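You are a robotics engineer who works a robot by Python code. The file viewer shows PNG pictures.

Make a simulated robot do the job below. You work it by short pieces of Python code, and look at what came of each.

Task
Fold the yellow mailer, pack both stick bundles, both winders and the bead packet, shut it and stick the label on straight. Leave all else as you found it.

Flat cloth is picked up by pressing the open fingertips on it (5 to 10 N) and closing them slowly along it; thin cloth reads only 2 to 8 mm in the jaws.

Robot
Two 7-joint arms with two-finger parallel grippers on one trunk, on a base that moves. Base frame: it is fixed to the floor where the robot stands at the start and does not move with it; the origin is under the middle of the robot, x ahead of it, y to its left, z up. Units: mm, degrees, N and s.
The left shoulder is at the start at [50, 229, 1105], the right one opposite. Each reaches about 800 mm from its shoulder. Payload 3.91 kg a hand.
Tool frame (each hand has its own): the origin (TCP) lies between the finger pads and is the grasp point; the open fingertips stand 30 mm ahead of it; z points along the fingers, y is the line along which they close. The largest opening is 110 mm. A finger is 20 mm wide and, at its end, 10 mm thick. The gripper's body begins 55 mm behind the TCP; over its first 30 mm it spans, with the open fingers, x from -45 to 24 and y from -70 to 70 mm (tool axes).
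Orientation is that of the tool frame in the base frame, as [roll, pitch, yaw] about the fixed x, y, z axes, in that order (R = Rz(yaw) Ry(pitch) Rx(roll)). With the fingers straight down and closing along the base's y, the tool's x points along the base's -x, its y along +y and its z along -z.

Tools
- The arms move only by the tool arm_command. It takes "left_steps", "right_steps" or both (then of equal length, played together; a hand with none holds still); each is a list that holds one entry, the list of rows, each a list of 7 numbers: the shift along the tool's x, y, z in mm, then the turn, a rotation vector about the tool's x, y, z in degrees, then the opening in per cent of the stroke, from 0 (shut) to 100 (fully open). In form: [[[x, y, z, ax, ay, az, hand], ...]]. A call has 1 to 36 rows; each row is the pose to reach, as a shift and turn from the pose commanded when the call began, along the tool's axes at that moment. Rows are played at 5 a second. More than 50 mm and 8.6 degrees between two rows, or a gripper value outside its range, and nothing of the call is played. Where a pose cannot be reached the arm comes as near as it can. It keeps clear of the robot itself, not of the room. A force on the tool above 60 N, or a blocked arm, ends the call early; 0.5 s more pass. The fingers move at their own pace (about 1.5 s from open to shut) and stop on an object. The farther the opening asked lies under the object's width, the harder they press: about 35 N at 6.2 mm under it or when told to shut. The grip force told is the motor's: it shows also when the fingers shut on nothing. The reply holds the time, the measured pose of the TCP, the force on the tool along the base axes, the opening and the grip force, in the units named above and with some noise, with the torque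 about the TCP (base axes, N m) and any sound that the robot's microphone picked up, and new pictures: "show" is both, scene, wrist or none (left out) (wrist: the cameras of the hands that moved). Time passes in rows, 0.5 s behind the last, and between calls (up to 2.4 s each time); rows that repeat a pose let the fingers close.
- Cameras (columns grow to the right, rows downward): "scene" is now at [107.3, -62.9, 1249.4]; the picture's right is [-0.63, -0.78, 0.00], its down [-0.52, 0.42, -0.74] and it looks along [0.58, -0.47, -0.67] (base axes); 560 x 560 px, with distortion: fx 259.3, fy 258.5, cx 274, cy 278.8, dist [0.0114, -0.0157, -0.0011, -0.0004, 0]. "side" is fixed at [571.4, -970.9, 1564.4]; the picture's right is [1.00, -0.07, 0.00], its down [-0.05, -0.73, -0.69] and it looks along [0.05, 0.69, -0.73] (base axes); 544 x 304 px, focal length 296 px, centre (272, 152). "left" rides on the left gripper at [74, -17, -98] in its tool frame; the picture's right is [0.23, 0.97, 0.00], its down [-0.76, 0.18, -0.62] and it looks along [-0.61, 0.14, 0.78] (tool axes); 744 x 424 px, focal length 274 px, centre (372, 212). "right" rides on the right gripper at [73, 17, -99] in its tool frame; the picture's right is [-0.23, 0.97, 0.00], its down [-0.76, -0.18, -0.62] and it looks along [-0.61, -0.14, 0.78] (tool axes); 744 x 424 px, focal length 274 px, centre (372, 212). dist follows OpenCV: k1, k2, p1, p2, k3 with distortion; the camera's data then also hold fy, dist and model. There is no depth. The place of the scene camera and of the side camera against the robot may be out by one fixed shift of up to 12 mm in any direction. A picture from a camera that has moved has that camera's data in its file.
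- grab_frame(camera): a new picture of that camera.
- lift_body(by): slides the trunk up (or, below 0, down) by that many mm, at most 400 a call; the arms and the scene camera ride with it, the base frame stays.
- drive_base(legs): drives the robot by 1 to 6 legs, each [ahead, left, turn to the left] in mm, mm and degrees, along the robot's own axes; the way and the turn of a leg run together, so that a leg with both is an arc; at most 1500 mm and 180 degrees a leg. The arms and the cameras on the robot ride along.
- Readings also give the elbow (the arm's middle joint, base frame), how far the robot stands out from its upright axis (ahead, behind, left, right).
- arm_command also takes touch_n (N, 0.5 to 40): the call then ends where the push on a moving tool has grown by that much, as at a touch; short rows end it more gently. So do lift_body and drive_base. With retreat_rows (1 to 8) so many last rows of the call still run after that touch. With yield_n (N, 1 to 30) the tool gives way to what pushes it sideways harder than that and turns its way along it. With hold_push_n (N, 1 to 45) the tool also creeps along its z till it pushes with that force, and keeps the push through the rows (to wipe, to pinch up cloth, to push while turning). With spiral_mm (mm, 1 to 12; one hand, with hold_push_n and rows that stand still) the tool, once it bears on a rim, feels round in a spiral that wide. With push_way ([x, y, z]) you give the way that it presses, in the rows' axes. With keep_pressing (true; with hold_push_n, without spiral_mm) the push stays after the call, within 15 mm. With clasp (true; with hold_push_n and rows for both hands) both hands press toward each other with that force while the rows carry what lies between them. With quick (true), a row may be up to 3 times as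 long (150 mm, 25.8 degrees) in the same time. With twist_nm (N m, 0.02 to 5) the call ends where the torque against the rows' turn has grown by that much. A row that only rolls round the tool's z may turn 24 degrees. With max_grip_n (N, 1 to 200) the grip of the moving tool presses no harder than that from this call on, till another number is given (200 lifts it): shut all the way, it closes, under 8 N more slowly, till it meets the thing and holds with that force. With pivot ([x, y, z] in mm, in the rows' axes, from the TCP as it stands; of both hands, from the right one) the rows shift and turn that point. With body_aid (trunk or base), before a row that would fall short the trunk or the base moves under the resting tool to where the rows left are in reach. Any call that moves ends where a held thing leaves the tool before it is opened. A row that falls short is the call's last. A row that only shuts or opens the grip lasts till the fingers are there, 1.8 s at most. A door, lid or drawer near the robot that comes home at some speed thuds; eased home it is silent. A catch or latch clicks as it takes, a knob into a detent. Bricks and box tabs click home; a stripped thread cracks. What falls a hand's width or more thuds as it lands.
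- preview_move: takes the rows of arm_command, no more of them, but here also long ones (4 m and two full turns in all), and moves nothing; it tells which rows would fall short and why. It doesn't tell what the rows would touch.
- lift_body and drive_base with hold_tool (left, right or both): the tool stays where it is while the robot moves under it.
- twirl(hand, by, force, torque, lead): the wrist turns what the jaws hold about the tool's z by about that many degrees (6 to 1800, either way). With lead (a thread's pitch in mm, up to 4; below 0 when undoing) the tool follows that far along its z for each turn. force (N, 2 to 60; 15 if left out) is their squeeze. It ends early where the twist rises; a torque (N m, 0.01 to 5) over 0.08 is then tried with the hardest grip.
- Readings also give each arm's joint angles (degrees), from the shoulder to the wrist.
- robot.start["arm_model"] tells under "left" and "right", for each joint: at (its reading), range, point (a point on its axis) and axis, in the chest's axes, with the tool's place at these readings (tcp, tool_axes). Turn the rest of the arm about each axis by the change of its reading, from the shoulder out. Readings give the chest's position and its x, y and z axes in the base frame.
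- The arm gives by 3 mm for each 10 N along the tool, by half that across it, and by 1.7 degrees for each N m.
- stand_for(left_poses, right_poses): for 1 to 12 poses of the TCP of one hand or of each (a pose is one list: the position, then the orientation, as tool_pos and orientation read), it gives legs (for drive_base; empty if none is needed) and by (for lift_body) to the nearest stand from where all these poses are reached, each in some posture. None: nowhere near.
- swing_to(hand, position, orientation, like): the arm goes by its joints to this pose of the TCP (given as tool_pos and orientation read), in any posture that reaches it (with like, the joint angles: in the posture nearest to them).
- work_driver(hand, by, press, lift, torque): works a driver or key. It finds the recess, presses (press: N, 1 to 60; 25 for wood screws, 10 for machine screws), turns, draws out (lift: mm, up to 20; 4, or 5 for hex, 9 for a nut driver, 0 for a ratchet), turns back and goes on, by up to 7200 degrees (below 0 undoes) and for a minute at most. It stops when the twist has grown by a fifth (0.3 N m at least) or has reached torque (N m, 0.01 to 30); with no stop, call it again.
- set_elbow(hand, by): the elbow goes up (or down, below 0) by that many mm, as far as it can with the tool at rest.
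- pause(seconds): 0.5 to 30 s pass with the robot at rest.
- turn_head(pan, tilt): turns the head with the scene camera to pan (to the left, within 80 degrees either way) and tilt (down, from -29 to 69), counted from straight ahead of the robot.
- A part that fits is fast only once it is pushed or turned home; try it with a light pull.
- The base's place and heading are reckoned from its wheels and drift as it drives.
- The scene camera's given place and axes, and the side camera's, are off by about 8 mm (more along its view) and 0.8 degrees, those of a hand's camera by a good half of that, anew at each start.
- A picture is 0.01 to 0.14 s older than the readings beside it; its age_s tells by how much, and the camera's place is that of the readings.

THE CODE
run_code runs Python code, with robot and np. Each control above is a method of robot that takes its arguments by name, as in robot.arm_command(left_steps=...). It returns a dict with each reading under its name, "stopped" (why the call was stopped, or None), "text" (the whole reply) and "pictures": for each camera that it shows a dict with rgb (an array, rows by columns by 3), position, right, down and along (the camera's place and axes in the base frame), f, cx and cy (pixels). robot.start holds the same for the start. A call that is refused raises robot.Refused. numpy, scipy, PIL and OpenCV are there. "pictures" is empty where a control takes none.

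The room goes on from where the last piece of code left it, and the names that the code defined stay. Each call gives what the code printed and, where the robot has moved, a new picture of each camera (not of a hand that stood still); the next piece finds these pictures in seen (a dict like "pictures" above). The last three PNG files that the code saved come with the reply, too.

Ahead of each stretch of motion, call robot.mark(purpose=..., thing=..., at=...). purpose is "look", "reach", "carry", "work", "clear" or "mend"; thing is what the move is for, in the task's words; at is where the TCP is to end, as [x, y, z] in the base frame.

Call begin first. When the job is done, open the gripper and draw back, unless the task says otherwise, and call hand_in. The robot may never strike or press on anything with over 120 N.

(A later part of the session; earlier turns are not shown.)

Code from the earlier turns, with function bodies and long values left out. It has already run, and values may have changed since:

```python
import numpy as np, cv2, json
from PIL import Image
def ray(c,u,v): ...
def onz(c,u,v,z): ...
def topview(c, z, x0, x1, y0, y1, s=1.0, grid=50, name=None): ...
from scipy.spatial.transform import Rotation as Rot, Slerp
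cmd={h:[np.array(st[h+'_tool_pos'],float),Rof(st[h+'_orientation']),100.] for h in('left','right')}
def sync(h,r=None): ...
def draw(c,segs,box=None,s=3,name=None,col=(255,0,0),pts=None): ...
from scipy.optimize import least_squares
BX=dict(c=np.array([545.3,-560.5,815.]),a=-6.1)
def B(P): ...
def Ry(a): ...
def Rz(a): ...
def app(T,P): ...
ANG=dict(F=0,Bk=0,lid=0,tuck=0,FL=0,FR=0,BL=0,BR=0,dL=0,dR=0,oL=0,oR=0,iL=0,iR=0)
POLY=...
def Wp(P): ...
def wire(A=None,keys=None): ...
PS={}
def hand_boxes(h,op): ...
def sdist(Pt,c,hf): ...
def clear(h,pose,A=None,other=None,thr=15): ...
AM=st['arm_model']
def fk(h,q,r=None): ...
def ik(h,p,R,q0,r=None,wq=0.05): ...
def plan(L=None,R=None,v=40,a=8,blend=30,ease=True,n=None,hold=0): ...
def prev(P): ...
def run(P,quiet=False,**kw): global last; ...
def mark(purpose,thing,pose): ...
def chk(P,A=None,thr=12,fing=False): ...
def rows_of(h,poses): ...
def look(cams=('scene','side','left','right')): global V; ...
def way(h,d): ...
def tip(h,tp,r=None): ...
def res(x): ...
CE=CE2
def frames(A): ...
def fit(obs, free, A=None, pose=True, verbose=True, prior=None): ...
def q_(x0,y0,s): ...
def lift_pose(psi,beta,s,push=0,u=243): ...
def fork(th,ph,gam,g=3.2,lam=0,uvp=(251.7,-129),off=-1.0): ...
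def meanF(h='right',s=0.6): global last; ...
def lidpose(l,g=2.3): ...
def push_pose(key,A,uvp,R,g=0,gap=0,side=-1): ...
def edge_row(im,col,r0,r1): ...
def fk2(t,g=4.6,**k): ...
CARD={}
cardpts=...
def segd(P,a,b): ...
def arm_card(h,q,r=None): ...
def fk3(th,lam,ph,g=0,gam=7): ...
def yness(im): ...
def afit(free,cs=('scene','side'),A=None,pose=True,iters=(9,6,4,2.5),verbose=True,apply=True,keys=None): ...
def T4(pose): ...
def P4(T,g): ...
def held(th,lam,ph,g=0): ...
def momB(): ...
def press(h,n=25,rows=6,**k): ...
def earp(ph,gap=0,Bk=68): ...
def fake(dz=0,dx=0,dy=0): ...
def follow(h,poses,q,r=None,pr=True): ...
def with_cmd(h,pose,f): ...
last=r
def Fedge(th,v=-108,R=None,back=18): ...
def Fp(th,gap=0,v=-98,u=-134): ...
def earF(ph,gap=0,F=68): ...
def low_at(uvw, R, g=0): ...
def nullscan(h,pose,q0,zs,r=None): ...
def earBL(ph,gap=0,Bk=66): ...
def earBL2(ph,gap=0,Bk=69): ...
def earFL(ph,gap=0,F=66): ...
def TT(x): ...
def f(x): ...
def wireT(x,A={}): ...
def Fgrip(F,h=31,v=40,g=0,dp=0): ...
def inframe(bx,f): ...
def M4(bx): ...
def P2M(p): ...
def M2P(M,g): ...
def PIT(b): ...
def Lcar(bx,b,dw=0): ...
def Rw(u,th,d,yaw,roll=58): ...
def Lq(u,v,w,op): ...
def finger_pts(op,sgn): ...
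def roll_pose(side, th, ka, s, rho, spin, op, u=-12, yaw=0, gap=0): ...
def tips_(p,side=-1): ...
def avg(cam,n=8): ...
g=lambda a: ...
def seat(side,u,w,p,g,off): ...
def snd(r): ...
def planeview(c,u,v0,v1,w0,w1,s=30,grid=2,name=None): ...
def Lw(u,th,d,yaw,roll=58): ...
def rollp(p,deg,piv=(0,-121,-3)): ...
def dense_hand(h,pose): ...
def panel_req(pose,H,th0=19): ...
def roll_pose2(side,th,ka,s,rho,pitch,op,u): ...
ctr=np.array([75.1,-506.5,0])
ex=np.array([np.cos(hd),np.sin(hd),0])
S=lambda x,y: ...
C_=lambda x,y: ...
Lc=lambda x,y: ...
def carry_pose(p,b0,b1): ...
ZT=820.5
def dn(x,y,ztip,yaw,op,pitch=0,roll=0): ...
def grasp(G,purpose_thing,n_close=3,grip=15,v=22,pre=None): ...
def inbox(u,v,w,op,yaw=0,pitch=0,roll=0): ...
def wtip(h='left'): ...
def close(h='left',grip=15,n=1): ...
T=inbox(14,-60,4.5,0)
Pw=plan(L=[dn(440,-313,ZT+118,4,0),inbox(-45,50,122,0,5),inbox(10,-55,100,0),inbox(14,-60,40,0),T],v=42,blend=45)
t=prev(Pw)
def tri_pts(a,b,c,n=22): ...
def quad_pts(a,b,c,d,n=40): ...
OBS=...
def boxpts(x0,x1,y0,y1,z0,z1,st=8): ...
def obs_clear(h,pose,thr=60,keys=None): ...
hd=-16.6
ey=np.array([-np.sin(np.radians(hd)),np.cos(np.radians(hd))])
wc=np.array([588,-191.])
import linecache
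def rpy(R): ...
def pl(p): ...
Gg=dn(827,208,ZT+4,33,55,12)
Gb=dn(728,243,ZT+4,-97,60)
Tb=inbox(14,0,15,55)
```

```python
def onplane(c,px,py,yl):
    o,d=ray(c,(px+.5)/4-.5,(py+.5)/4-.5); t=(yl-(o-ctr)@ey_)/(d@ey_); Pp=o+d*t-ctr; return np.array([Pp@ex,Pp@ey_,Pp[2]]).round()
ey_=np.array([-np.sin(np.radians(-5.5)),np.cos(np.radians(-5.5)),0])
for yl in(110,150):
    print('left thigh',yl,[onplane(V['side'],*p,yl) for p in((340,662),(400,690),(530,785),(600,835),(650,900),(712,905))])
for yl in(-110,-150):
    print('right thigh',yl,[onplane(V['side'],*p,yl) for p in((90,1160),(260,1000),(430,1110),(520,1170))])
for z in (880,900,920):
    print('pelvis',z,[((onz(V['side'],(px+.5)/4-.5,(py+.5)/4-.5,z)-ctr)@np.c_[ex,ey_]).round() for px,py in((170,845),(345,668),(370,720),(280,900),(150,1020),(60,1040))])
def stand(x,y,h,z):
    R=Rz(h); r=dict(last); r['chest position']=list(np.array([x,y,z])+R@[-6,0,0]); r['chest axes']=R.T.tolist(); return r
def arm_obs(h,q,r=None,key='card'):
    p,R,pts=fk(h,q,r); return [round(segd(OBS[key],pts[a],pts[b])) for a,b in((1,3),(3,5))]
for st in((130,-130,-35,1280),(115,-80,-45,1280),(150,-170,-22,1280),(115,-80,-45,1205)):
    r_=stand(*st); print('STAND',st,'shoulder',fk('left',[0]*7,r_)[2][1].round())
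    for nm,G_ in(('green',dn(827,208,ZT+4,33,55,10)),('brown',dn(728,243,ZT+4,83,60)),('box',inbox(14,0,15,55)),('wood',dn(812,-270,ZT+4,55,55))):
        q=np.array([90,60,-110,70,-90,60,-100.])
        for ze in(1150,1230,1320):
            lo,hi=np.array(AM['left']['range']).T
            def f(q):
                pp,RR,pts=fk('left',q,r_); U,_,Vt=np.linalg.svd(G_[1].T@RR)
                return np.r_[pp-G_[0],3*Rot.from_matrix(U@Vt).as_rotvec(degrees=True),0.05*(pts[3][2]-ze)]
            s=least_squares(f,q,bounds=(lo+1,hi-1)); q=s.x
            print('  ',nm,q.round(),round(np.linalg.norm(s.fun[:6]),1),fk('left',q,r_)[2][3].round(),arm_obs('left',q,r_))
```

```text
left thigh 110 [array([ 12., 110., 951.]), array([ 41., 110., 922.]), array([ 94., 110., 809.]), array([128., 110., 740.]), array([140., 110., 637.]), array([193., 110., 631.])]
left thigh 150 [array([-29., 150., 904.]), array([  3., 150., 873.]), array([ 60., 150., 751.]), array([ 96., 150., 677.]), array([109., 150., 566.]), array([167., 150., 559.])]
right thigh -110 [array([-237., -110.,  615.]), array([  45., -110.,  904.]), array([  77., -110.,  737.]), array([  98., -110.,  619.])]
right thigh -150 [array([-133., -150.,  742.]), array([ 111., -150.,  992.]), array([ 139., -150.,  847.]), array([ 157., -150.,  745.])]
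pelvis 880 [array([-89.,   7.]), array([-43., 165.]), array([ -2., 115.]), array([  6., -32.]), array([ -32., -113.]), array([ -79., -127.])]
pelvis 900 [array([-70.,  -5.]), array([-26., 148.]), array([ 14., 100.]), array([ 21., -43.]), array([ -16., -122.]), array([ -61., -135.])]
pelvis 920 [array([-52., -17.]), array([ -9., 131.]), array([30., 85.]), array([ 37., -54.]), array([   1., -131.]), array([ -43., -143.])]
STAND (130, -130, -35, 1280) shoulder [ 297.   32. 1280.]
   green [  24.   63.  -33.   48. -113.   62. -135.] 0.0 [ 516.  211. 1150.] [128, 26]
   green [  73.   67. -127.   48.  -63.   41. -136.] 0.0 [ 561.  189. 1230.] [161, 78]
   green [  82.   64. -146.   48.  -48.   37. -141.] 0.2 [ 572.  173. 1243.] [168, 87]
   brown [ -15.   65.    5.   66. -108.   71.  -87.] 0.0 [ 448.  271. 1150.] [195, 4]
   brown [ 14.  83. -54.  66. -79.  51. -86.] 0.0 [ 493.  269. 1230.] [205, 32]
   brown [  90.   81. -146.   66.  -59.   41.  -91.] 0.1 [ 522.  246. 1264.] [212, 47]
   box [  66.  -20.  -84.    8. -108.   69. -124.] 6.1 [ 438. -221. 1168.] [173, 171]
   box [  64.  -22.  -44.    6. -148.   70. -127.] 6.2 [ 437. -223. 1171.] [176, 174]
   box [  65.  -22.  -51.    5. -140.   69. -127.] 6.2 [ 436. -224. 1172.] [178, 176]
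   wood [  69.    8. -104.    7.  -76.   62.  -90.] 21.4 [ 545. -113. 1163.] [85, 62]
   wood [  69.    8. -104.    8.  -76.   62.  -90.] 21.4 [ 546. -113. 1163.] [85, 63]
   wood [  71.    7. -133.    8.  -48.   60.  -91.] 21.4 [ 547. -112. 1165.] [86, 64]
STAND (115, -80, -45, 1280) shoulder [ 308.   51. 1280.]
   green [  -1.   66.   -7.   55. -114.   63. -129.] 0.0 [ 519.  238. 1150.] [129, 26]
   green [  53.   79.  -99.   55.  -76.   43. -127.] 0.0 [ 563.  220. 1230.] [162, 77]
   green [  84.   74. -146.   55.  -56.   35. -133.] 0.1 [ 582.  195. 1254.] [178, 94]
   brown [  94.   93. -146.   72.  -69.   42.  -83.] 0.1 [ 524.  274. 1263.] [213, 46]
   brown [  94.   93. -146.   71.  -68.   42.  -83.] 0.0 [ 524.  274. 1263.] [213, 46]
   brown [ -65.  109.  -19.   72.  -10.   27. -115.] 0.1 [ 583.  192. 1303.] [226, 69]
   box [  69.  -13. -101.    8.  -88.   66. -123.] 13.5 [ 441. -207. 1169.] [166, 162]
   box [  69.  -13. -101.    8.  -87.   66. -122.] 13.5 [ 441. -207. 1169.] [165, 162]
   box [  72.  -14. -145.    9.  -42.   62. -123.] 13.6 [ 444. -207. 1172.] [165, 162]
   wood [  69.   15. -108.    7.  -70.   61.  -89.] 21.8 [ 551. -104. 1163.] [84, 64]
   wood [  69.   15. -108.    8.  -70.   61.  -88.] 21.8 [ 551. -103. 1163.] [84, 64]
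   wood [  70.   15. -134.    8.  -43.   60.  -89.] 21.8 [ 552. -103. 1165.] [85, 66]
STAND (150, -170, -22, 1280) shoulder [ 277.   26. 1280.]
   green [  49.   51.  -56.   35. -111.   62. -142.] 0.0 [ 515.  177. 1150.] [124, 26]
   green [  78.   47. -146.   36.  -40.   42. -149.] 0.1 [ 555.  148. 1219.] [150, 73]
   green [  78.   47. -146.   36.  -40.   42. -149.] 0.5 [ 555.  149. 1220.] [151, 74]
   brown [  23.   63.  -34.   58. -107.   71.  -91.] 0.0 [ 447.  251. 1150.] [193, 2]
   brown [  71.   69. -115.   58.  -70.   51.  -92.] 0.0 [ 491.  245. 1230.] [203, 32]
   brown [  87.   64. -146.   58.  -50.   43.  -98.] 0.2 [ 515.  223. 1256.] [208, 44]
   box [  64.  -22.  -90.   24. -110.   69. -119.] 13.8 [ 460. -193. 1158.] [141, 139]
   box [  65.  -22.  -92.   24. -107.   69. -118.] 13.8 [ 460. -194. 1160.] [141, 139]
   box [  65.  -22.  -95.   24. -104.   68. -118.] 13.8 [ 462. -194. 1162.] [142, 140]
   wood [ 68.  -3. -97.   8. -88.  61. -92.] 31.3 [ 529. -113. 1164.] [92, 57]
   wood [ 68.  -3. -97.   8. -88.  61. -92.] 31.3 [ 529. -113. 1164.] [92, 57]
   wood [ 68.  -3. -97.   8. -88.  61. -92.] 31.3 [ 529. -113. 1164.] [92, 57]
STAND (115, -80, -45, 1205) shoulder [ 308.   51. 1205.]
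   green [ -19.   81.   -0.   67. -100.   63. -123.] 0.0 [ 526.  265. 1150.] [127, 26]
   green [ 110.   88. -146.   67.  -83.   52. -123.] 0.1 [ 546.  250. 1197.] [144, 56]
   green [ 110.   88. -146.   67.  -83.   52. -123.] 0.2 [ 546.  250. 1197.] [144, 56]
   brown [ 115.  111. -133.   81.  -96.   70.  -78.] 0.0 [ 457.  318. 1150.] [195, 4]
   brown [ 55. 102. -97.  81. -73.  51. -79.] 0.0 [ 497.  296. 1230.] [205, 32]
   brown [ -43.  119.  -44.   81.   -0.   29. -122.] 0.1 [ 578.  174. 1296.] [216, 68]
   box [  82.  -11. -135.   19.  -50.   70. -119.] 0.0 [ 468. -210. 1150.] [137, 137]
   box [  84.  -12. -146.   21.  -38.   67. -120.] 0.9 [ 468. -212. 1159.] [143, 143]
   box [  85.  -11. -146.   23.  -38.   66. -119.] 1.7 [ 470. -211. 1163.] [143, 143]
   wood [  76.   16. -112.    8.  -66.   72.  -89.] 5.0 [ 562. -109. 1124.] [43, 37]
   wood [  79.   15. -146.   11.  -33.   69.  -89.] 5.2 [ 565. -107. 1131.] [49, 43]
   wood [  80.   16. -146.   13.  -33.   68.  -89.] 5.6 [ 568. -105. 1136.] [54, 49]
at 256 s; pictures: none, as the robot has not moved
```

```python
def swivel(h,G_,r_,zs,q0):
    lo,hi=np.array(AM[h]['range']).T; q=np.array(q0,float); out=[]
    for ze in zs:
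        def f(q):
            pp,RR,pts=fk(h,q,r_); U,_,Vt=np.linalg.svd(G_[1].T@RR)
            return np.r_[pp-G_[0],3*Rot.from_matrix(U@Vt).as_rotvec(degrees=True),0.05*(pts[3][2]-ze),0.02*(q-q0)]
        s=least_squares(f,np.clip(q,lo+1.1,hi-1.1),bounds=(lo+1,hi-1)); q=s.x
        out.append('%s e%.0f %s %s'%(q.round().astype(int),np.linalg.norm(s.fun[:6]),fk(h,q,r_)[2][3].round().astype(int),arm_obs(h,q,r_)))
    return out
for st in((130,-150,-40,1280),(122,-140,-52,1280),(122,-165,-65,1280),(145,-150,-28,1280)):
    r_=stand(*st); print('STAND',st,'shoulder',fk('left',[0]*7,r_)[2][1].round())
    for nm,G_ in(('green5',dn(827,208,ZT+4,33,55,5)),('brown f',dn(754,240,ZT+4,83,110,0,3)),('brown e',dn(728,243,ZT+4,-7,84,-22)),('boxG',inbox(10,66,4,55,0,5)),('boxB',inbox(-28,5,4,55,90))):
        print('  ',nm,*swivel('left',G_,r_,(1200,1320),[85,60,-125,60,-70,50,-110.]),obs_clear('left',G_,50),sep=' | ')
```

```text
STAND (130, -150, -40, 1280) shoulder [ 311.   -3. 1280.]
   | green5 | [  53   73 -100   39  -60   50 -149] e0 [ 563  165 1211] [140, 76] | [  75   68 -146   39  -30   43 -157] e0 [ 583  140 1231] [153, 94] | []
   | brown f | [  41   83  -93   52  -58   51 -100] e0 [ 536  206 1236] [178, 61] | [  81   79 -146   52  -40   46 -106] e0 [ 555  188 1253] [184, 72] | []
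   | brown e | [   8   76  -39   53  -90   74 -171] e40 [ 523  208 1198] [154, 46] | [   9   77  -41   53  -89   74 -171] e40 [ 524  208 1200] [155, 47] | []
   | boxG | [  77   14 -116   67  -97   59  -90] e0 [ 574 -148 1202] [119, 104] | [  91    2 -146   67  -67   40  -93] e0 [ 549 -201 1267] [193, 167] | []
   | boxB | [  77    1 -120   54  -82   58   -6] e0 [ 534 -204 1202] [137, 137] | [  87   -8 -146   54  -52   46  -12] e0 [ 511 -238 1247] [197, 193] | []
STAND (122, -140, -52, 1280) shoulder [ 330.  -34. 1280.]
   | green5 | [  40   84 -109   42  -33   42 -159] e0 [ 589  131 1235] [156, 98] | [  67   81 -146   42  -17   40 -165] e0 [ 599  116 1241] [161, 105] | []
   | brown f | [  70   90 -146   52  -24   43 -117] e0 [ 575  155 1261] [185, 82] | [  65   91 -141   52  -24   43 -117] e0 [ 575  156 1262] [186, 82] | []
   | brown e | [  91   98 -146   64  -70   57 -171] e51 [ 553  182 1263] [194, 79] | [  90   98 -146   63  -70   57 -171] e51 [ 553  181 1263] [194, 79] | []
   | boxG | [  75   31 -112   78 -104   60  -83] e0 [ 606 -151 1202] [125, 110] | [  93   18 -146   78  -77   38  -83] e0 [ 582 -215 1279] [202, 179] | []
   | boxB | [  76   20 -114   67  -92   59    3] e0 [ 575 -207 1202] [134, 134] | [  91    8 -146   67  -59   41   -3] e0 [ 544 -258 1268] [210, 210] | []
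STAND (122, -165, -65, 1280) shoulder [ 348. -108. 1280.]
   | green5 | [  46   91 -146   50    3   32 -171] e35 [ 627   28 1263] [183, 132] | [  47   91 -146   50    2   32 -171] e35 [ 626   29 1264] [184, 132] | []
   | brown f | [  -5   79 -129   37   54   57 -152] e0 [ 613   37 1207] [126, 87] | [ -57   79  -49   37   19   50 -142] e0 [ 598   69 1228] [147, 85] | []
   | brown e | [ 106  122 -146   57  -90   65 -171] e65 [ 529  137 1221] [162, 56] | [ 106  122 -146   57  -90   64 -171] e65 [ 530  137 1222] [163, 57] | []
   | boxG | [  68   56 -105   96 -114   61  -75] e0 [ 645 -161 1204] [136, 126] | [  95   43 -146   96 -100   39  -66] e0 [ 632 -234 1284] [208, 194] | []
   | boxB | [  72   45 -108   89 -104   60   15] e0 [ 627 -220 1202] [144, 152] | [  95   31 -146   89  -82   37   17] e0 [ 600 -290 1285] [224, 237] | []
STAND (145, -150, -28, 1280) shoulder [ 291.   32. 1280.]
   | green5 | [  67   57 -114   34  -62   52 -147] e0 [ 556  174 1201] [136, 69] | [  77   53 -146   35  -34   46 -153] e1 [ 570  154 1220] [146, 83] | []
   | brown f | [ 57  70 -95  51 -74  58 -93] e0 [ 515  235 1211] [172, 45] | [  84   64 -146   51  -43   48 -101] e0 [ 546  207 1247] [184, 67] | []
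   | brown e | [  49   66  -79   49  -90   77 -171] e35 [ 519  222 1189] [152, 40] | [  51   66  -81   50  -89   76 -171] e35 [ 520  222 1191] [153, 42] | []
   | boxG | [  77   -6 -122   52  -87   57 -100] e0 [ 531 -150 1201] [124, 108] | [  86  -14 -146   52  -58   45 -104] e0 [ 513 -183 1243] [173, 151] | []
   | boxB | [  75  -22 -135   31  -62   59  -21] e0 [ 468 -209 1194] [163, 161] | [  76  -22 -137   32  -60   58  -21] e1 [ 470 -209 1198] [165, 163] | []
at 256 s; pictures: none, as the robot has not moved
```

```python
C=(122,-138,-50,1280)
r_=stand(*C)
for nm,G_ in(('wood',dn(812,-270,ZT+4,55,55)),('green5',dn(827,208,ZT+4,33,55,5)),('greenH',dn(815,200,ZT+70,33,55,5)),('brown f',dn(754,240,ZT+4,83,110,0,3))):
    print('  ',nm,*swivel('left',G_,r_,(1180,1320),[85,60,-125,60,-70,50,-110.]),obs_clear('left',G_,50),clear('left',G_,None,None,50),sep=' | ')
A_=np.array(last['robot x, y, heading'],float)
def leg_to(a,b):
    th=b[2]-a[2]; d=Rz(-(a[2]+th/2))[:2,:2]@(np.array(b[:2])-a[:2]); k=np.radians(th)/(2*np.sin(np.radians(th)/2)) if abs(th)>1e-3 else 1
    return [float(round(d[0]*k)),float(round(d[1]*k)),float(round(th,1))]
def along_leg(a,leg,t):
    th=leg[2]*t; k=2*np.sin(np.radians(th)/2)/np.radians(th) if abs(th)>1e-6 else 1
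    d=Rz(a[2]+th/2)[:2,:2]@(np.array(leg[:2])*t*k); return np.array([a[0]+d[0],a[1]+d[1],a[2]+th])
leg=leg_to(A_,C); print(leg)
Lt=inbox(-15,45,135,58,48)
qL,e=ik('left',Lt[0],Lt[1],last['left_joint angles']); print(qL.round(),e,clear('left',Lt,None,None,30))
for t_ in np.linspace(0,1,6):
    s=along_leg(A_,leg,t_); r_=stand(*s,1280); out=[s.round()]
    for h,q in(('left',qL),('right',last['right_joint angles'])):
        p,R,pts=fk(h,q,r_); out+=[h,p.round(),arm_obs(h,q,r_),obs_clear(h,(p,R,50),60),clear(h,(p,R,50),None,None,50)]
    print(*out)
```

```text
| wood | [  70   38 -105   35  -76   61  -79] e0 [ 613  -94 1186] [110, 107] | [  80   32 -146   36  -38   51  -86] e1 [ 613 -126 1219] [142, 132] | ['body/disp 19', 'body/label 33'] | []
   | green5 | [  28   82  -86   42  -47   45 -154] e0 [ 578  148 1227] [151, 90] | [  70   79 -146   42  -22   41 -162] e0 [ 595  125 1241] [160, 103] | [] | []
   | greenH | [ 139  113 -143   61 -105   72 -138] e0 [ 509  208 1187] [156, 74] | [  46   96  -95   61  -60   48 -142] e0 [ 557  183 1288] [216, 128] | [] | []
   | brown f | [  64   89 -135   53  -30   44 -113] e0 [ 569  168 1260] [186, 79] | [  71   90 -143   53  -31   43 -113] e0 [ 568  168 1260] [186, 79] | [] | []
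[-133.0, 357.0, -44.5]
[ 100.   31. -109.   96.  -83.   75.  -74.] 0.07287426510739237 []
[  75. -506.   -6.] left [ 555. -425. 1058.] [279, 259] [] ['body/tuck 41'] right [ 426. -751. 1062.] [784, 644] [] []
[  61. -432.  -14.] left [ 548. -425. 1058.] [262, 247] [] [] right [ 370. -727. 1062.] [762, 633] [] []
[  59. -356.  -23.] left [ 542. -424. 1058.] [249, 237] [] [] right [ 319. -695. 1062.] [735, 619] [] []
[  69. -280.  -32.] left [ 535. -423. 1058.] [241, 230] [] [] right [ 273. -656. 1062.] [706, 602] [] []
[  90. -207.  -41.] left [ 528. -420. 1058.] [236, 228] [] [] right [ 233. -610. 1062.] [674, 582] [] []
[ 122. -138.  -50.] left [ 522. -416. 1058.] [230, 230] [] [] right [ 202. -558. 1062.] [641, 558] [] []
at 256 s; pictures: none, as the robot has not moved
```

```python
L0=tuple(cmd['left']); La=(L0[0],L0[1],56/1.1)
Lt=inbox(-25,55,130,58,48)
P={'left':[La]+with_cmd('left',La,lambda:plan(L=[inbox(12,-58,60,58),inbox(0,-35,108,58,12),Lt],v=42,blend=35)['left'])}
for p in P['left']: print(B(p[0]+p[1]@[0,0,30]).round(),clear('left',p,None,None,15))
t=prev(P)
if 'every row' in t:
    mark('clear','bead packet',Lt); r=run(P,max_grip_n=200); snd(r)
    look(('scene','side')); Vbefore=dict(V)
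    robot.mark(purpose='reach',thing='stick bundles and winder behind the card',at=[520,-405,1055])
    r=robot.lift_body(by=float(min(75,r['trunk travel left (down, up)'][1]-1))); last=r; print(r['stopped'],r['chest position'])
    r=robot.drive_base(legs=[leg]); last=r; print(r['text']); sync('left'); sync('right')
```

```text
[ 14. -60.   4.] ['f-1/base 4', 'f+1/base 4', 'body/BR 14', 'body/oR 13', 'body/sR 13', 'body/iR 13']
[ 13. -59.  19.] []
[ 12. -57.  49.] []
[  6. -47.  83.] []
[ -0. -32. 104.] []
[ -5. -15. 113.] []
[-10.   2. 117.] []
[-15.  20. 121.] []
[-20.  37. 126.] []
[-24.  50. 129.] []
[-25.  55. 130.] []
11 rows: every row is in reach
t 258.4 stopped: None
  | left joints allow a turn about the tool's z of: [90.0, -250.0]
  left box [-26.6  55.5 157.2] err [-1.6  0.5 -2.8] 0.5 F [ 0.   0.  -0.5] T [0.02 0.02 0.  ] op 58.0 gf 0.1 q [ 100.   34. -109.   99.  -84.   75.  -73.]
  right box [ -89.2 -298.6  168.4] err [ 0.5 -4.3  3.4] 2.0 F [-0.2 -0.7 -0.2] T [-0.01 -0.01 -0.02] op 44.0 gf 0.0 
SOUND: []
None [69.7, -506.4, 1279.7]
time: 263.7
left_tool_pos: [525.9, -390.3, 1056.3]
left_orientation: [-179.9, 0.3, 176.4]
left_wrist_force: [0.1, -0.2, 0.3]
left_ft_torque: [0.0, -0.02, 0.05]
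left_opening: 58.0
left_gripper_force: 0.1
left_joint angles: [100.8, 34.1, -110.1, 99.1, -83.4, 74.7, -73.3]
left_elbow: [608.1, -110.1, 1321.9]
right_tool_pos: [208.4, -560.2, 1066.1]
right_orientation: [-179.7, 20.1, 123.6]
right_wrist_force: [-1.0, 0.7, -0.6]
right_ft_torque: [0.02, 0.05, 0.0]
right_opening: 44.0
right_gripper_force: 0.3
right_joint angles: [48.9, 52.8, -52.9, 135.5, -126.0, 104.1, -104.9]
right_elbow: [-97.1, -606.0, 1157.0]
trunk travel left (down, up): [-498.0, 5.0]
robot x, y, heading: [110.1, -134.5, -47.8]
stands out: [522.0, 295.0, 456.0, 535.0]
chest position: [109.9, -137.6, 1277.6]
chest axes: [[0.6724, -0.7401, -0.0003], [0.7401, 0.6724, 0.0001], [0.0001, -0.0002, 1.0]]
head pan, tilt: [-9.9, 42.0]
at 264 s; pictures: scene, right, left, side
```

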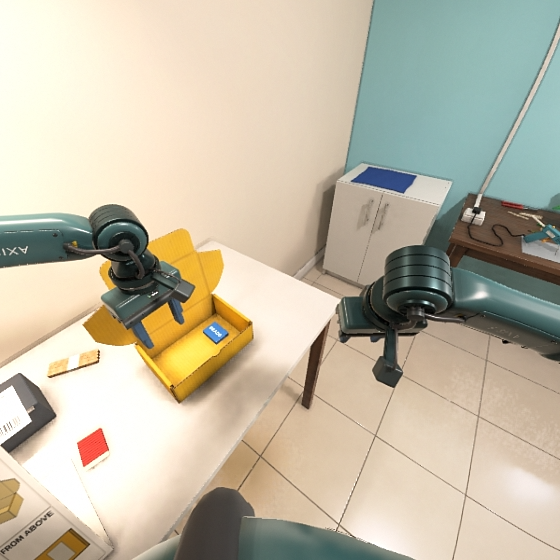

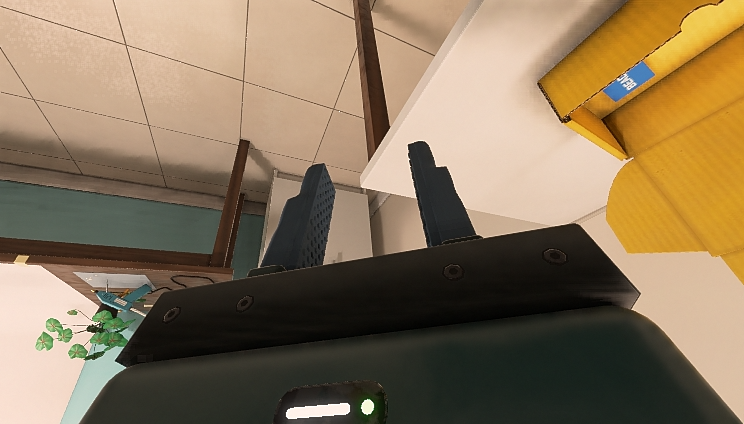

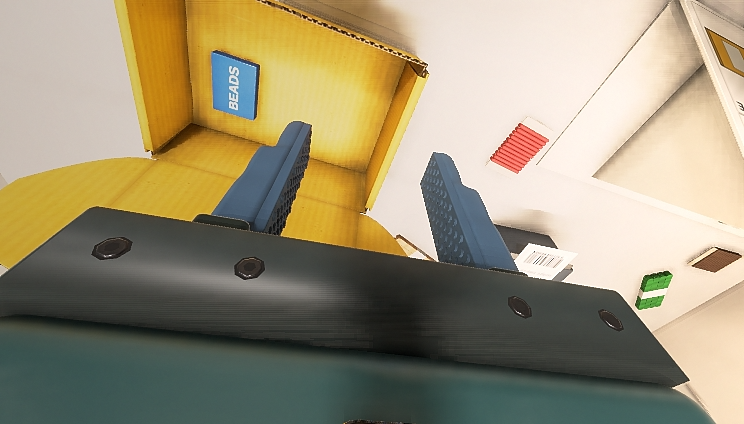

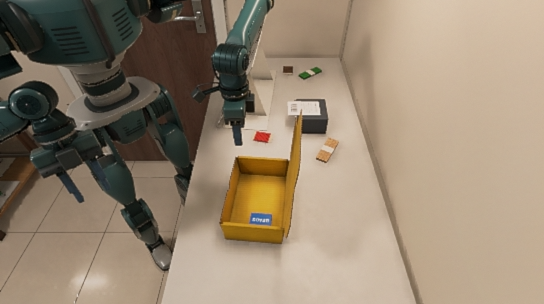

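```python
print(CE)
look(); BXa=dict(c=BX['c'].copy(),a=BX['a'])
draw(V['scene'],wire(),(60,200,280,420),4.5,'a.png'); draw(V['left'],wire(),None,1.6,'b.png'); draw(V['right'],wire(),None,1.6,'c.png')
```

```text
{'left': array([ 1.26,  6.42, 10.86, -0.52,  0.13, -0.2 ]), 'right': array([ 2.36,  3.49, -4.13, -0.2 , -0.22,  0.45]), 'scene': array([ 4.41, -8.58,  1.66,  0.37, -0.48, -0.38]), 'side': array([ 3.49, -4.05,  3.55,  0.09, -0.09,  0.14])}
at 264 s; pictures: a.png, b.png, c.png
```

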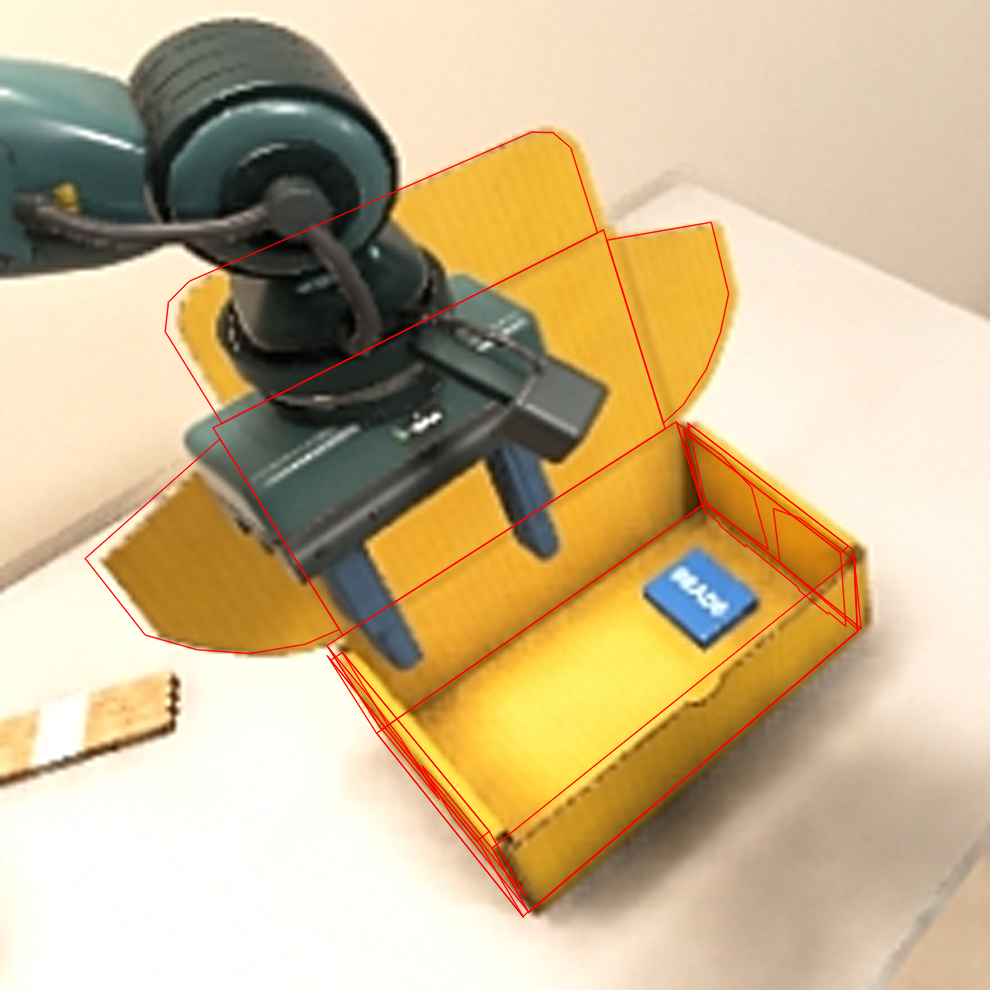

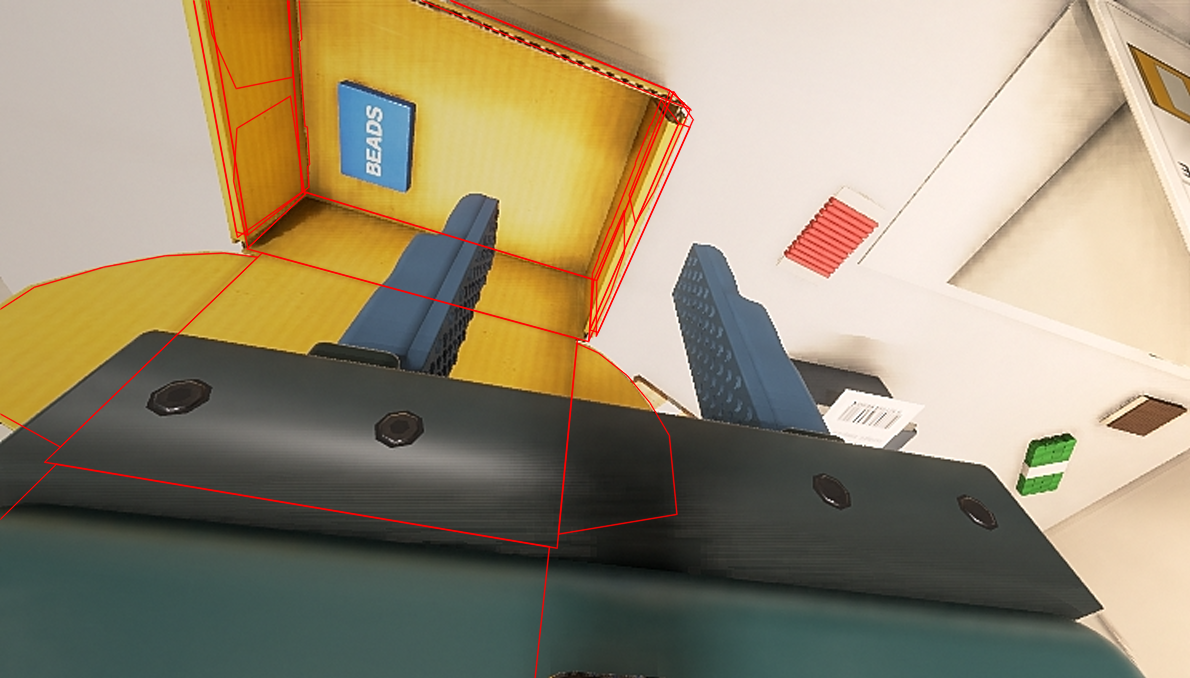

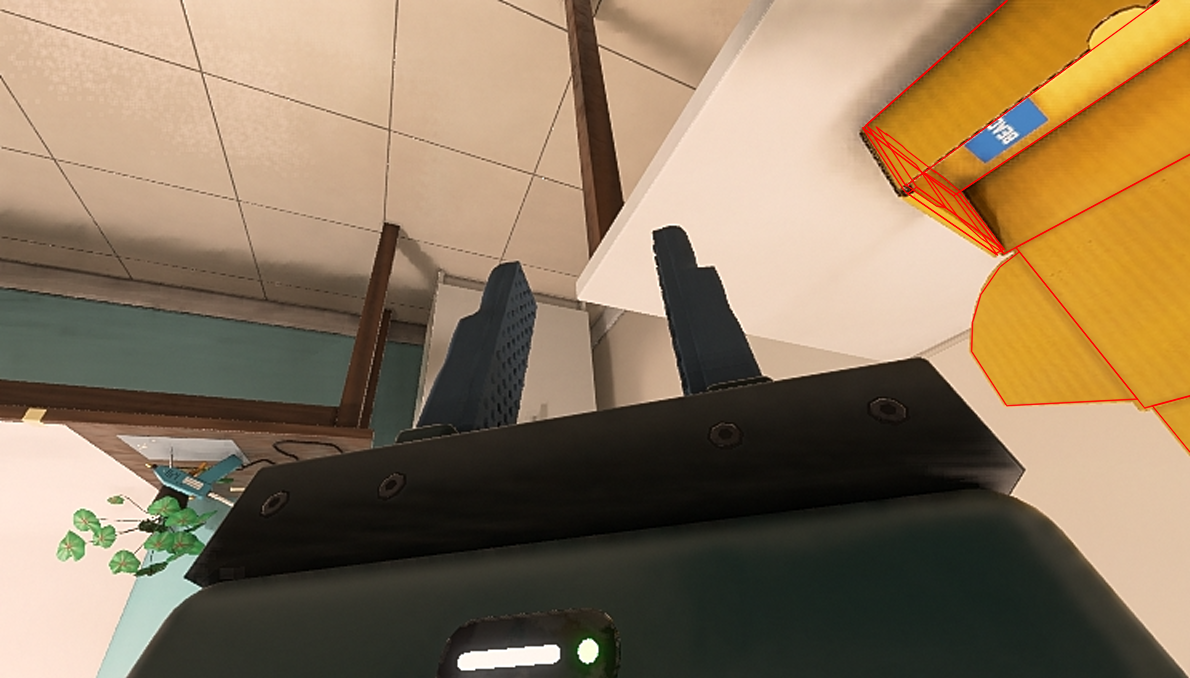

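```python
x=afit(['Bk'],cs=('scene','left','right'),keys=['lid','tuck','dR','dL','base','F','oR','oL'],iters=(5,3.5,2.5))
print(BX,BXa)
V['left']['rgb']=np.clip(avg('left',6),0,255).astype(np.uint8)
topview(V['left'],830,660,920,120,330,4.5,20,'a.png'); 
a=topview(V['scene'],830,520,900,-360,-130,3,20); b=topview(V['left'],830,520,900,-360,-130,3,20); Image.fromarray(np.hstack([a,b])).save('b.png')
draw(V['left'],wire(),None,1.6,'c.png')
```

```text
shift [ 0.5 -4.3] turn 0.57 {'Bk': 84.3} n 206 med 0.52
{'c': array([ 564.59, -475.6 ,  822.7 ]), 'a': np.float64(-8.829796088613257)} {'c': array([ 564.8 , -471.26,  822.7 ]), 'a': np.float64(-9.403118031006258)}
at 264 s; pictures: a.png, b.png, c.png
```

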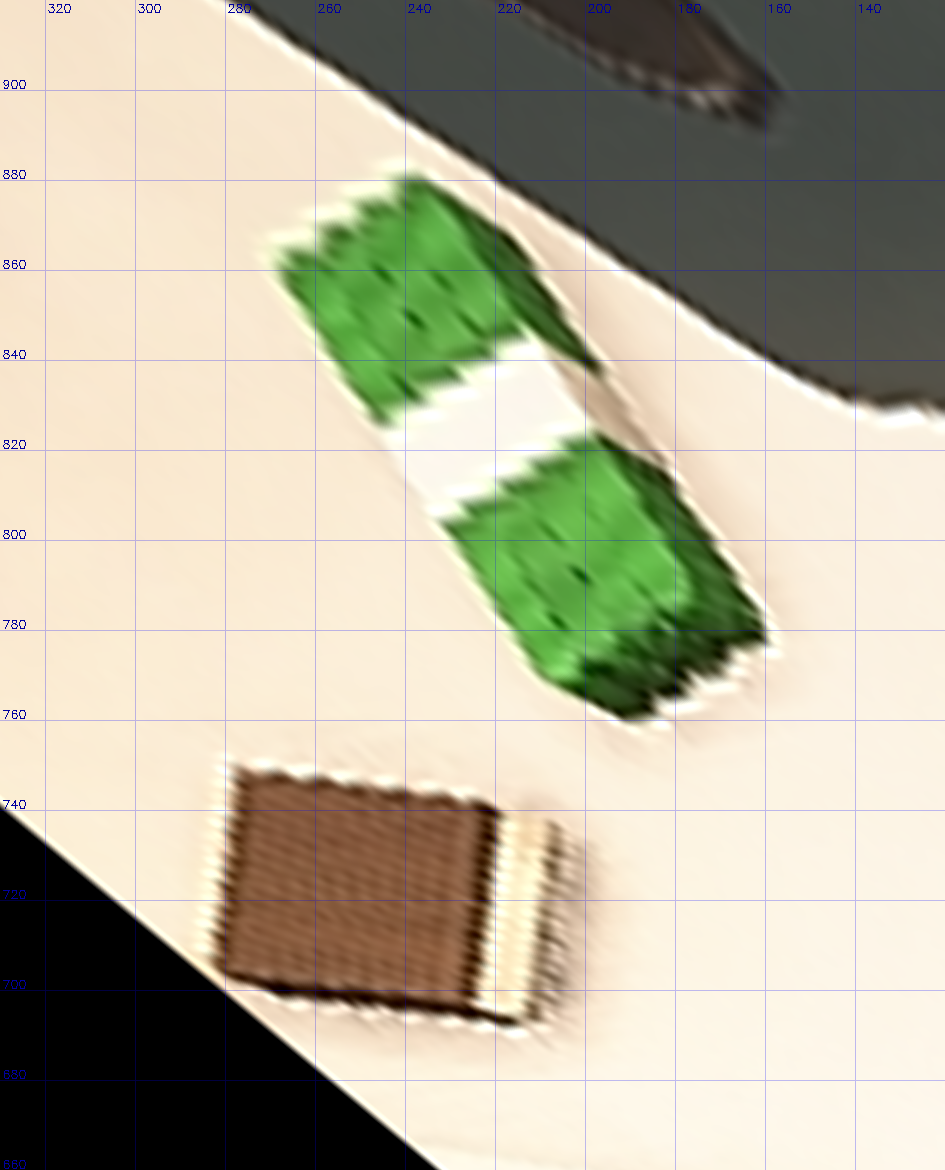

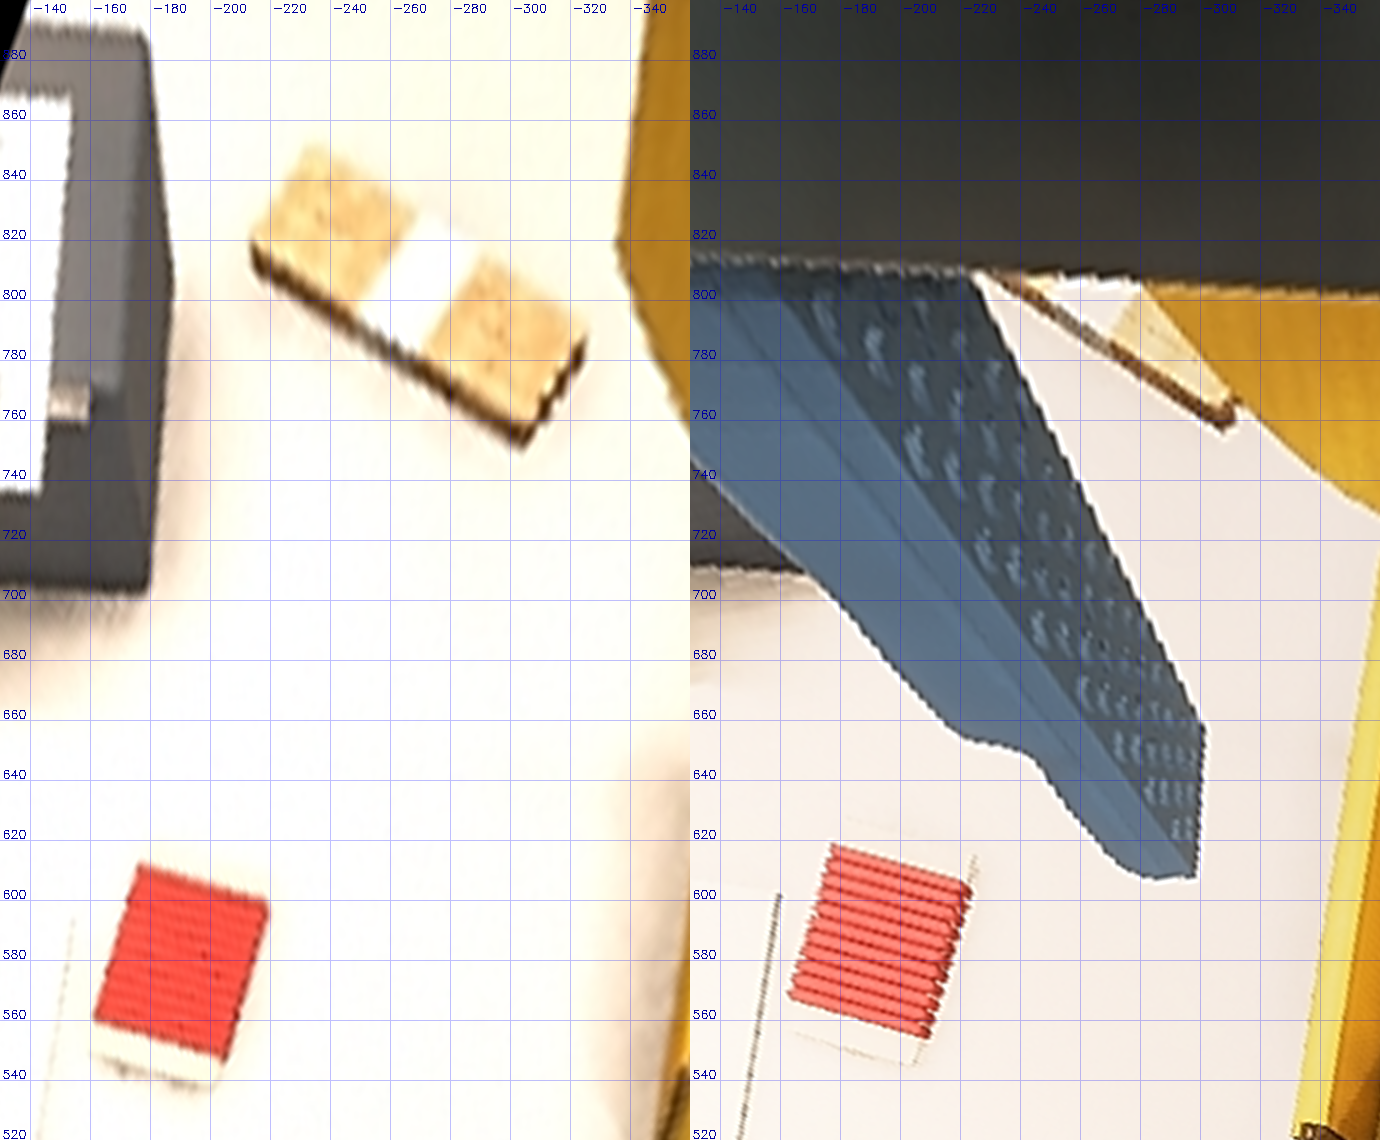

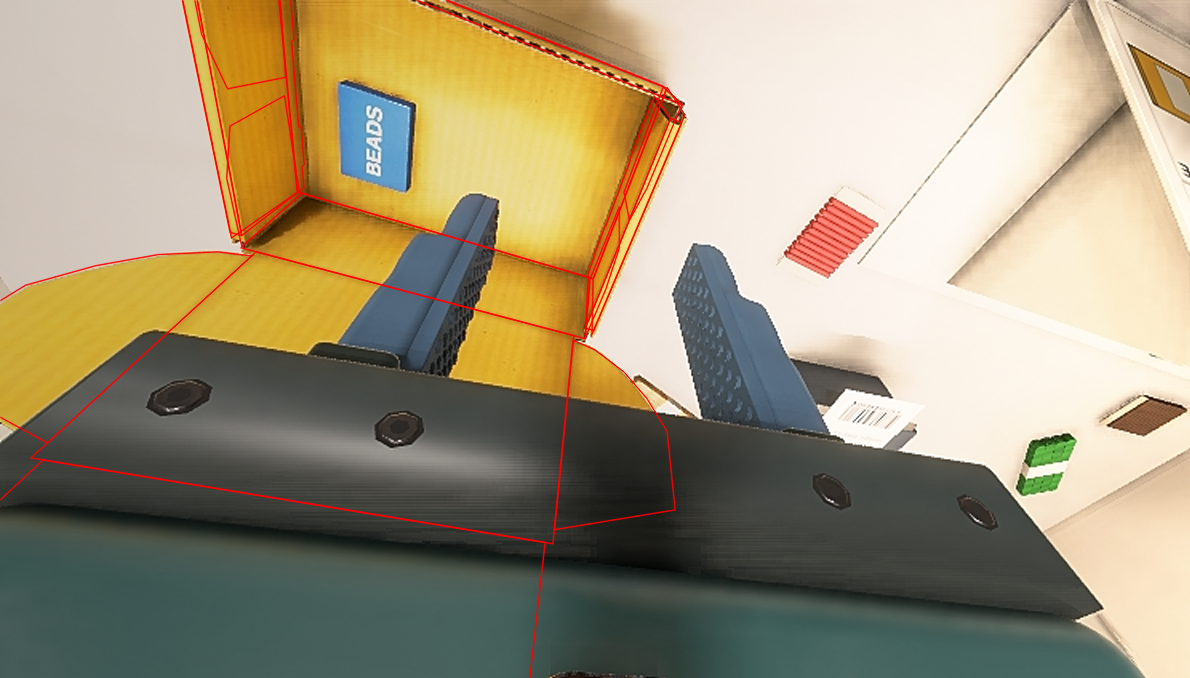

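```python
def boxcloud(A=None):
    T=frames({**ANG,**(A or {})}); return np.concatenate([Wp(app(T[k],PS[k])) for k in POLY])
def audit(P,h='left',op=None,thr=25,step=1,A=None,r=None,q=None):
    q=np.array(last[h+'_joint angles'],float) if q is None else q; bc=boxcloud(A)
    for i,p in enumerate(P[h]):
        q,e=ik(h,p[0],p[1],q,r); pts=fk(h,q,r)[2]
        if i%step and i<len(P[h])-1: continue
        pp=(p[0],p[1],op/1.1 if op else p[2])
        print(i,(p[0]+p[1]@[0,0,30]).round().astype(int),q.round().astype(int),'E%.0f'%e if e>1 else '','elb',pts[3][2].round(),arm_obs(h,q,r),round(segd(bc,pts[3],pts[5])),obs_clear(h,pp,thr),clear(h,pp,A,None,thr)[:3])
    return q
Hw=dn(803,-281,ZT+48,56,58)
P=plan(L=[dn(630,-275,1068,18,58),dn(770,-250,1062,48,58),dn(803,-276,960,56,58),Hw],v=44,blend=60)
audit(P); t=prev(P)
```

```text
0 [ 537 -379 1031] [ 102   37 -110  100  -83   75  -73]  elb 1324.0 [233, 221] 198 [] []
1 [ 558 -355 1039] [ 103   42 -111  102  -83   76  -71]  elb 1327.0 [236, 221] 195 [] []
2 [ 584 -326 1050] [ 105   48 -111  104  -82   78  -71]  elb 1329.0 [238, 221] 198 [] []
3 [ 613 -298 1059] [ 107   54 -112  104  -82   80  -71]  elb 1329.0 [238, 224] 207 [] []
4 [ 647 -277 1065] [ 108   58 -112  100  -82   81  -70]  elb 1326.0 [238, 229] 214 [] []
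5 [ 682 -266 1066] [ 108   59 -113   95  -81   82  -70]  elb 1324.0 [236, 235] 219 [] []
6 [ 717 -260 1064] [ 107   58 -113   87  -81   82  -69]  elb 1322.0 [234, 238] 224 [] []
7 [ 751 -256 1055] [ 105   56 -113   79  -80   81  -68]  elb 1318.0 [230, 235] 228 [] []
8 [ 779 -259 1027] [ 100   53 -114   69  -79   78  -68]  elb 1306.0 [220, 223] 218 [] []
9 [ 793 -268  990] [  95   49 -114   62  -77   74  -68]  elb 1288.0 [204, 205] 198 [] []
10 [ 801 -275  950] [  89   45 -113   55  -76   70  -70]  elb 1266.0 [185, 183] 182 [] []
11 [ 803 -279  909] [  84   41 -113   48  -75   67  -72]  elb 1243.0 [163, 159] 168 [] []
12 [ 803 -280  881] [  80   39 -112   43  -74   65  -74]  elb 1224.0 [146, 140] 149 [] []
13 [ 803 -281  868] [  78   37 -112   40  -73   64  -75]  elb 1216.0 [137, 131] 142 [] []
14 rows: every row is in reach
at 264 s; pictures: scene, side
```

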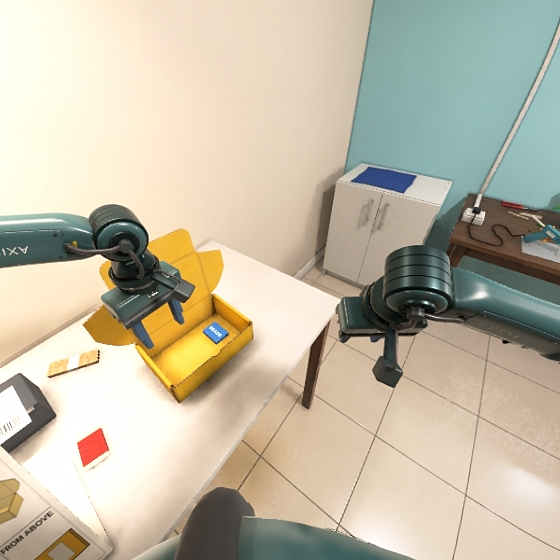

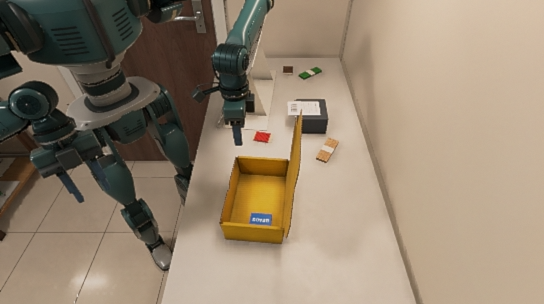

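```python
mark('reach','wooden stick bundle',Hw); r=run(P); snd(r); print(wtip(),r['left_elbow'],arm_obs('left',r['left_joint angles']))
look(); topview(V['left'],ZT+8,730,880,-350,-200,6,10,'a.png')
```

```text
t 266.9 stopped: None
  | left joints allow a turn about the tool's z of: [90.0, -250.0]
  left box [206.5 230.5  72. ] err [ 0.8  1.6 -3.8] 0.3 F [-1.7  0.4  0.1] T [-0.02 -0.    0.03] op 58.0 gf 0.1 q [  76.   37. -110.   39.  -74.   64.  -76.]
  right box [-339.  -137.8  243.5] err [0.  0.5 0.1] 0.0 F [-0.   0.2  0.4] T [-0.02 -0.    0.01] op 44.0 gf 0.2 
SOUND: []
[ 803.9 -279.6  864.7] [611.2, -91.0, 1210.4] [131, 126]
at 267 s; pictures: scene, left, side, a.png
```

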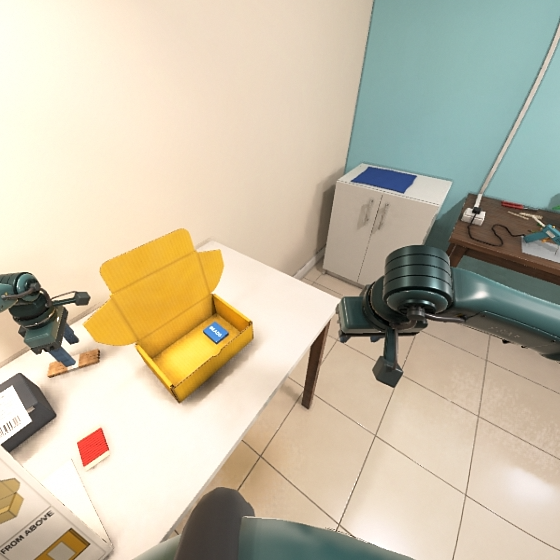

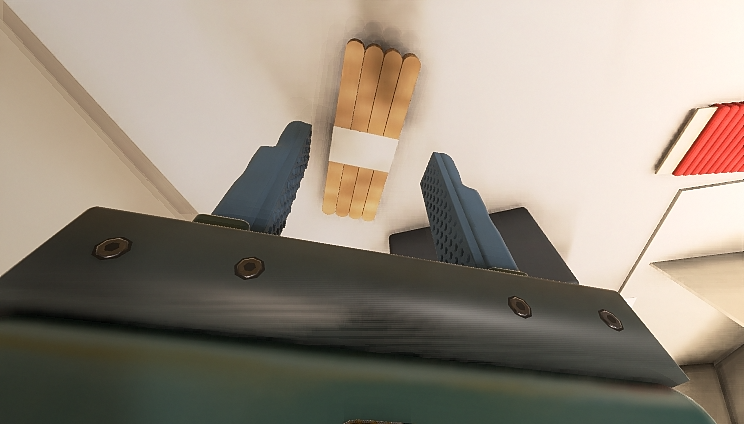

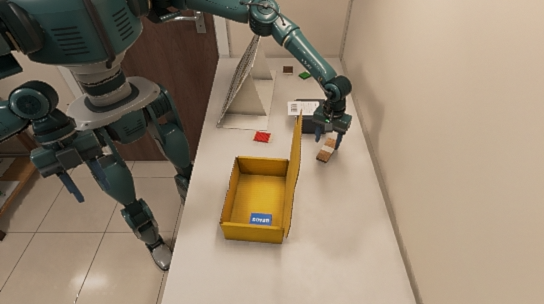

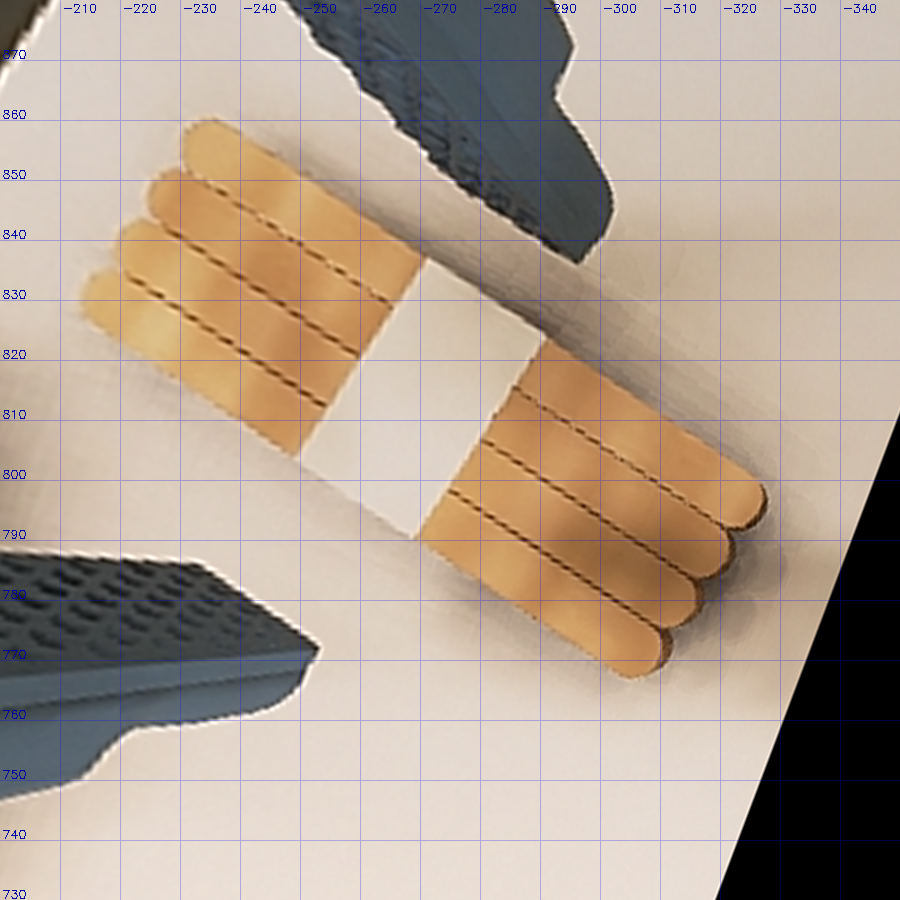

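```python
G=dn(808.3,-277.3,ZT+6,56.3,58); print(obs_clear('left',G))
P=plan(L=[G],v=20); t=prev(P)
if 'every row' in t:
    mark('reach','wooden stick bundle',G); r=run(P); print(wtip())
    if abs(r['left_wrist_force'][2])<4:
        r=close(); print(wtip())
```

```text
['body/disp 27', 'body/label 42']
4 rows: every row is in reach
t 267.9 stopped: None
  | left joints allow a turn about the tool's z of: [90.0, -260.0]
  left box [210.  235.9  31.7] err [-0.4  2.6 -2.1] 0.5 F [0.1 0.2 0.4] T [0. 0. 0.] op 58.0 gf 0.2 q [  69.   30. -107.   24.  -71.   63.  -84.]
  right box [-339.  -137.9  243.5] err [-0.1  0.4  0.1] 0.0 F [-0.5 -0.3  0.5] T [0.   0.05 0.04] op 44.0 gf 0.2 
[ 808.1 -274.8  824.4]
t 269.5 stopped: None
  | left_mean force: [0.06, 0.11, -0.01]
  | right_mean force: [-0.03, 0.05, 0.0]
  | left joints allow a turn about the tool's z of: [90.0, -260.0]
  left box [209.5 235.7  31.7] err [-0.9  2.3 -2.1] 0.1 F [-0.9  0.1  0.2] T [ 0.01  0.   -0.01] op 39.1 gf 12.6 q [  70.   31. -108.   25.  -72.   62.  -83.]
  right box [-339.1 -137.8  243.5] err [-0.1  0.5  0.1] 0.0 F [ 0.1 -0.7  0.6] T [ 0.01  0.   -0.04] op 44.0 gf 0.0 
SOUND: []
[ 807.8 -274.9  824.4]
at 270 s; pictures: scene, left, side
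```

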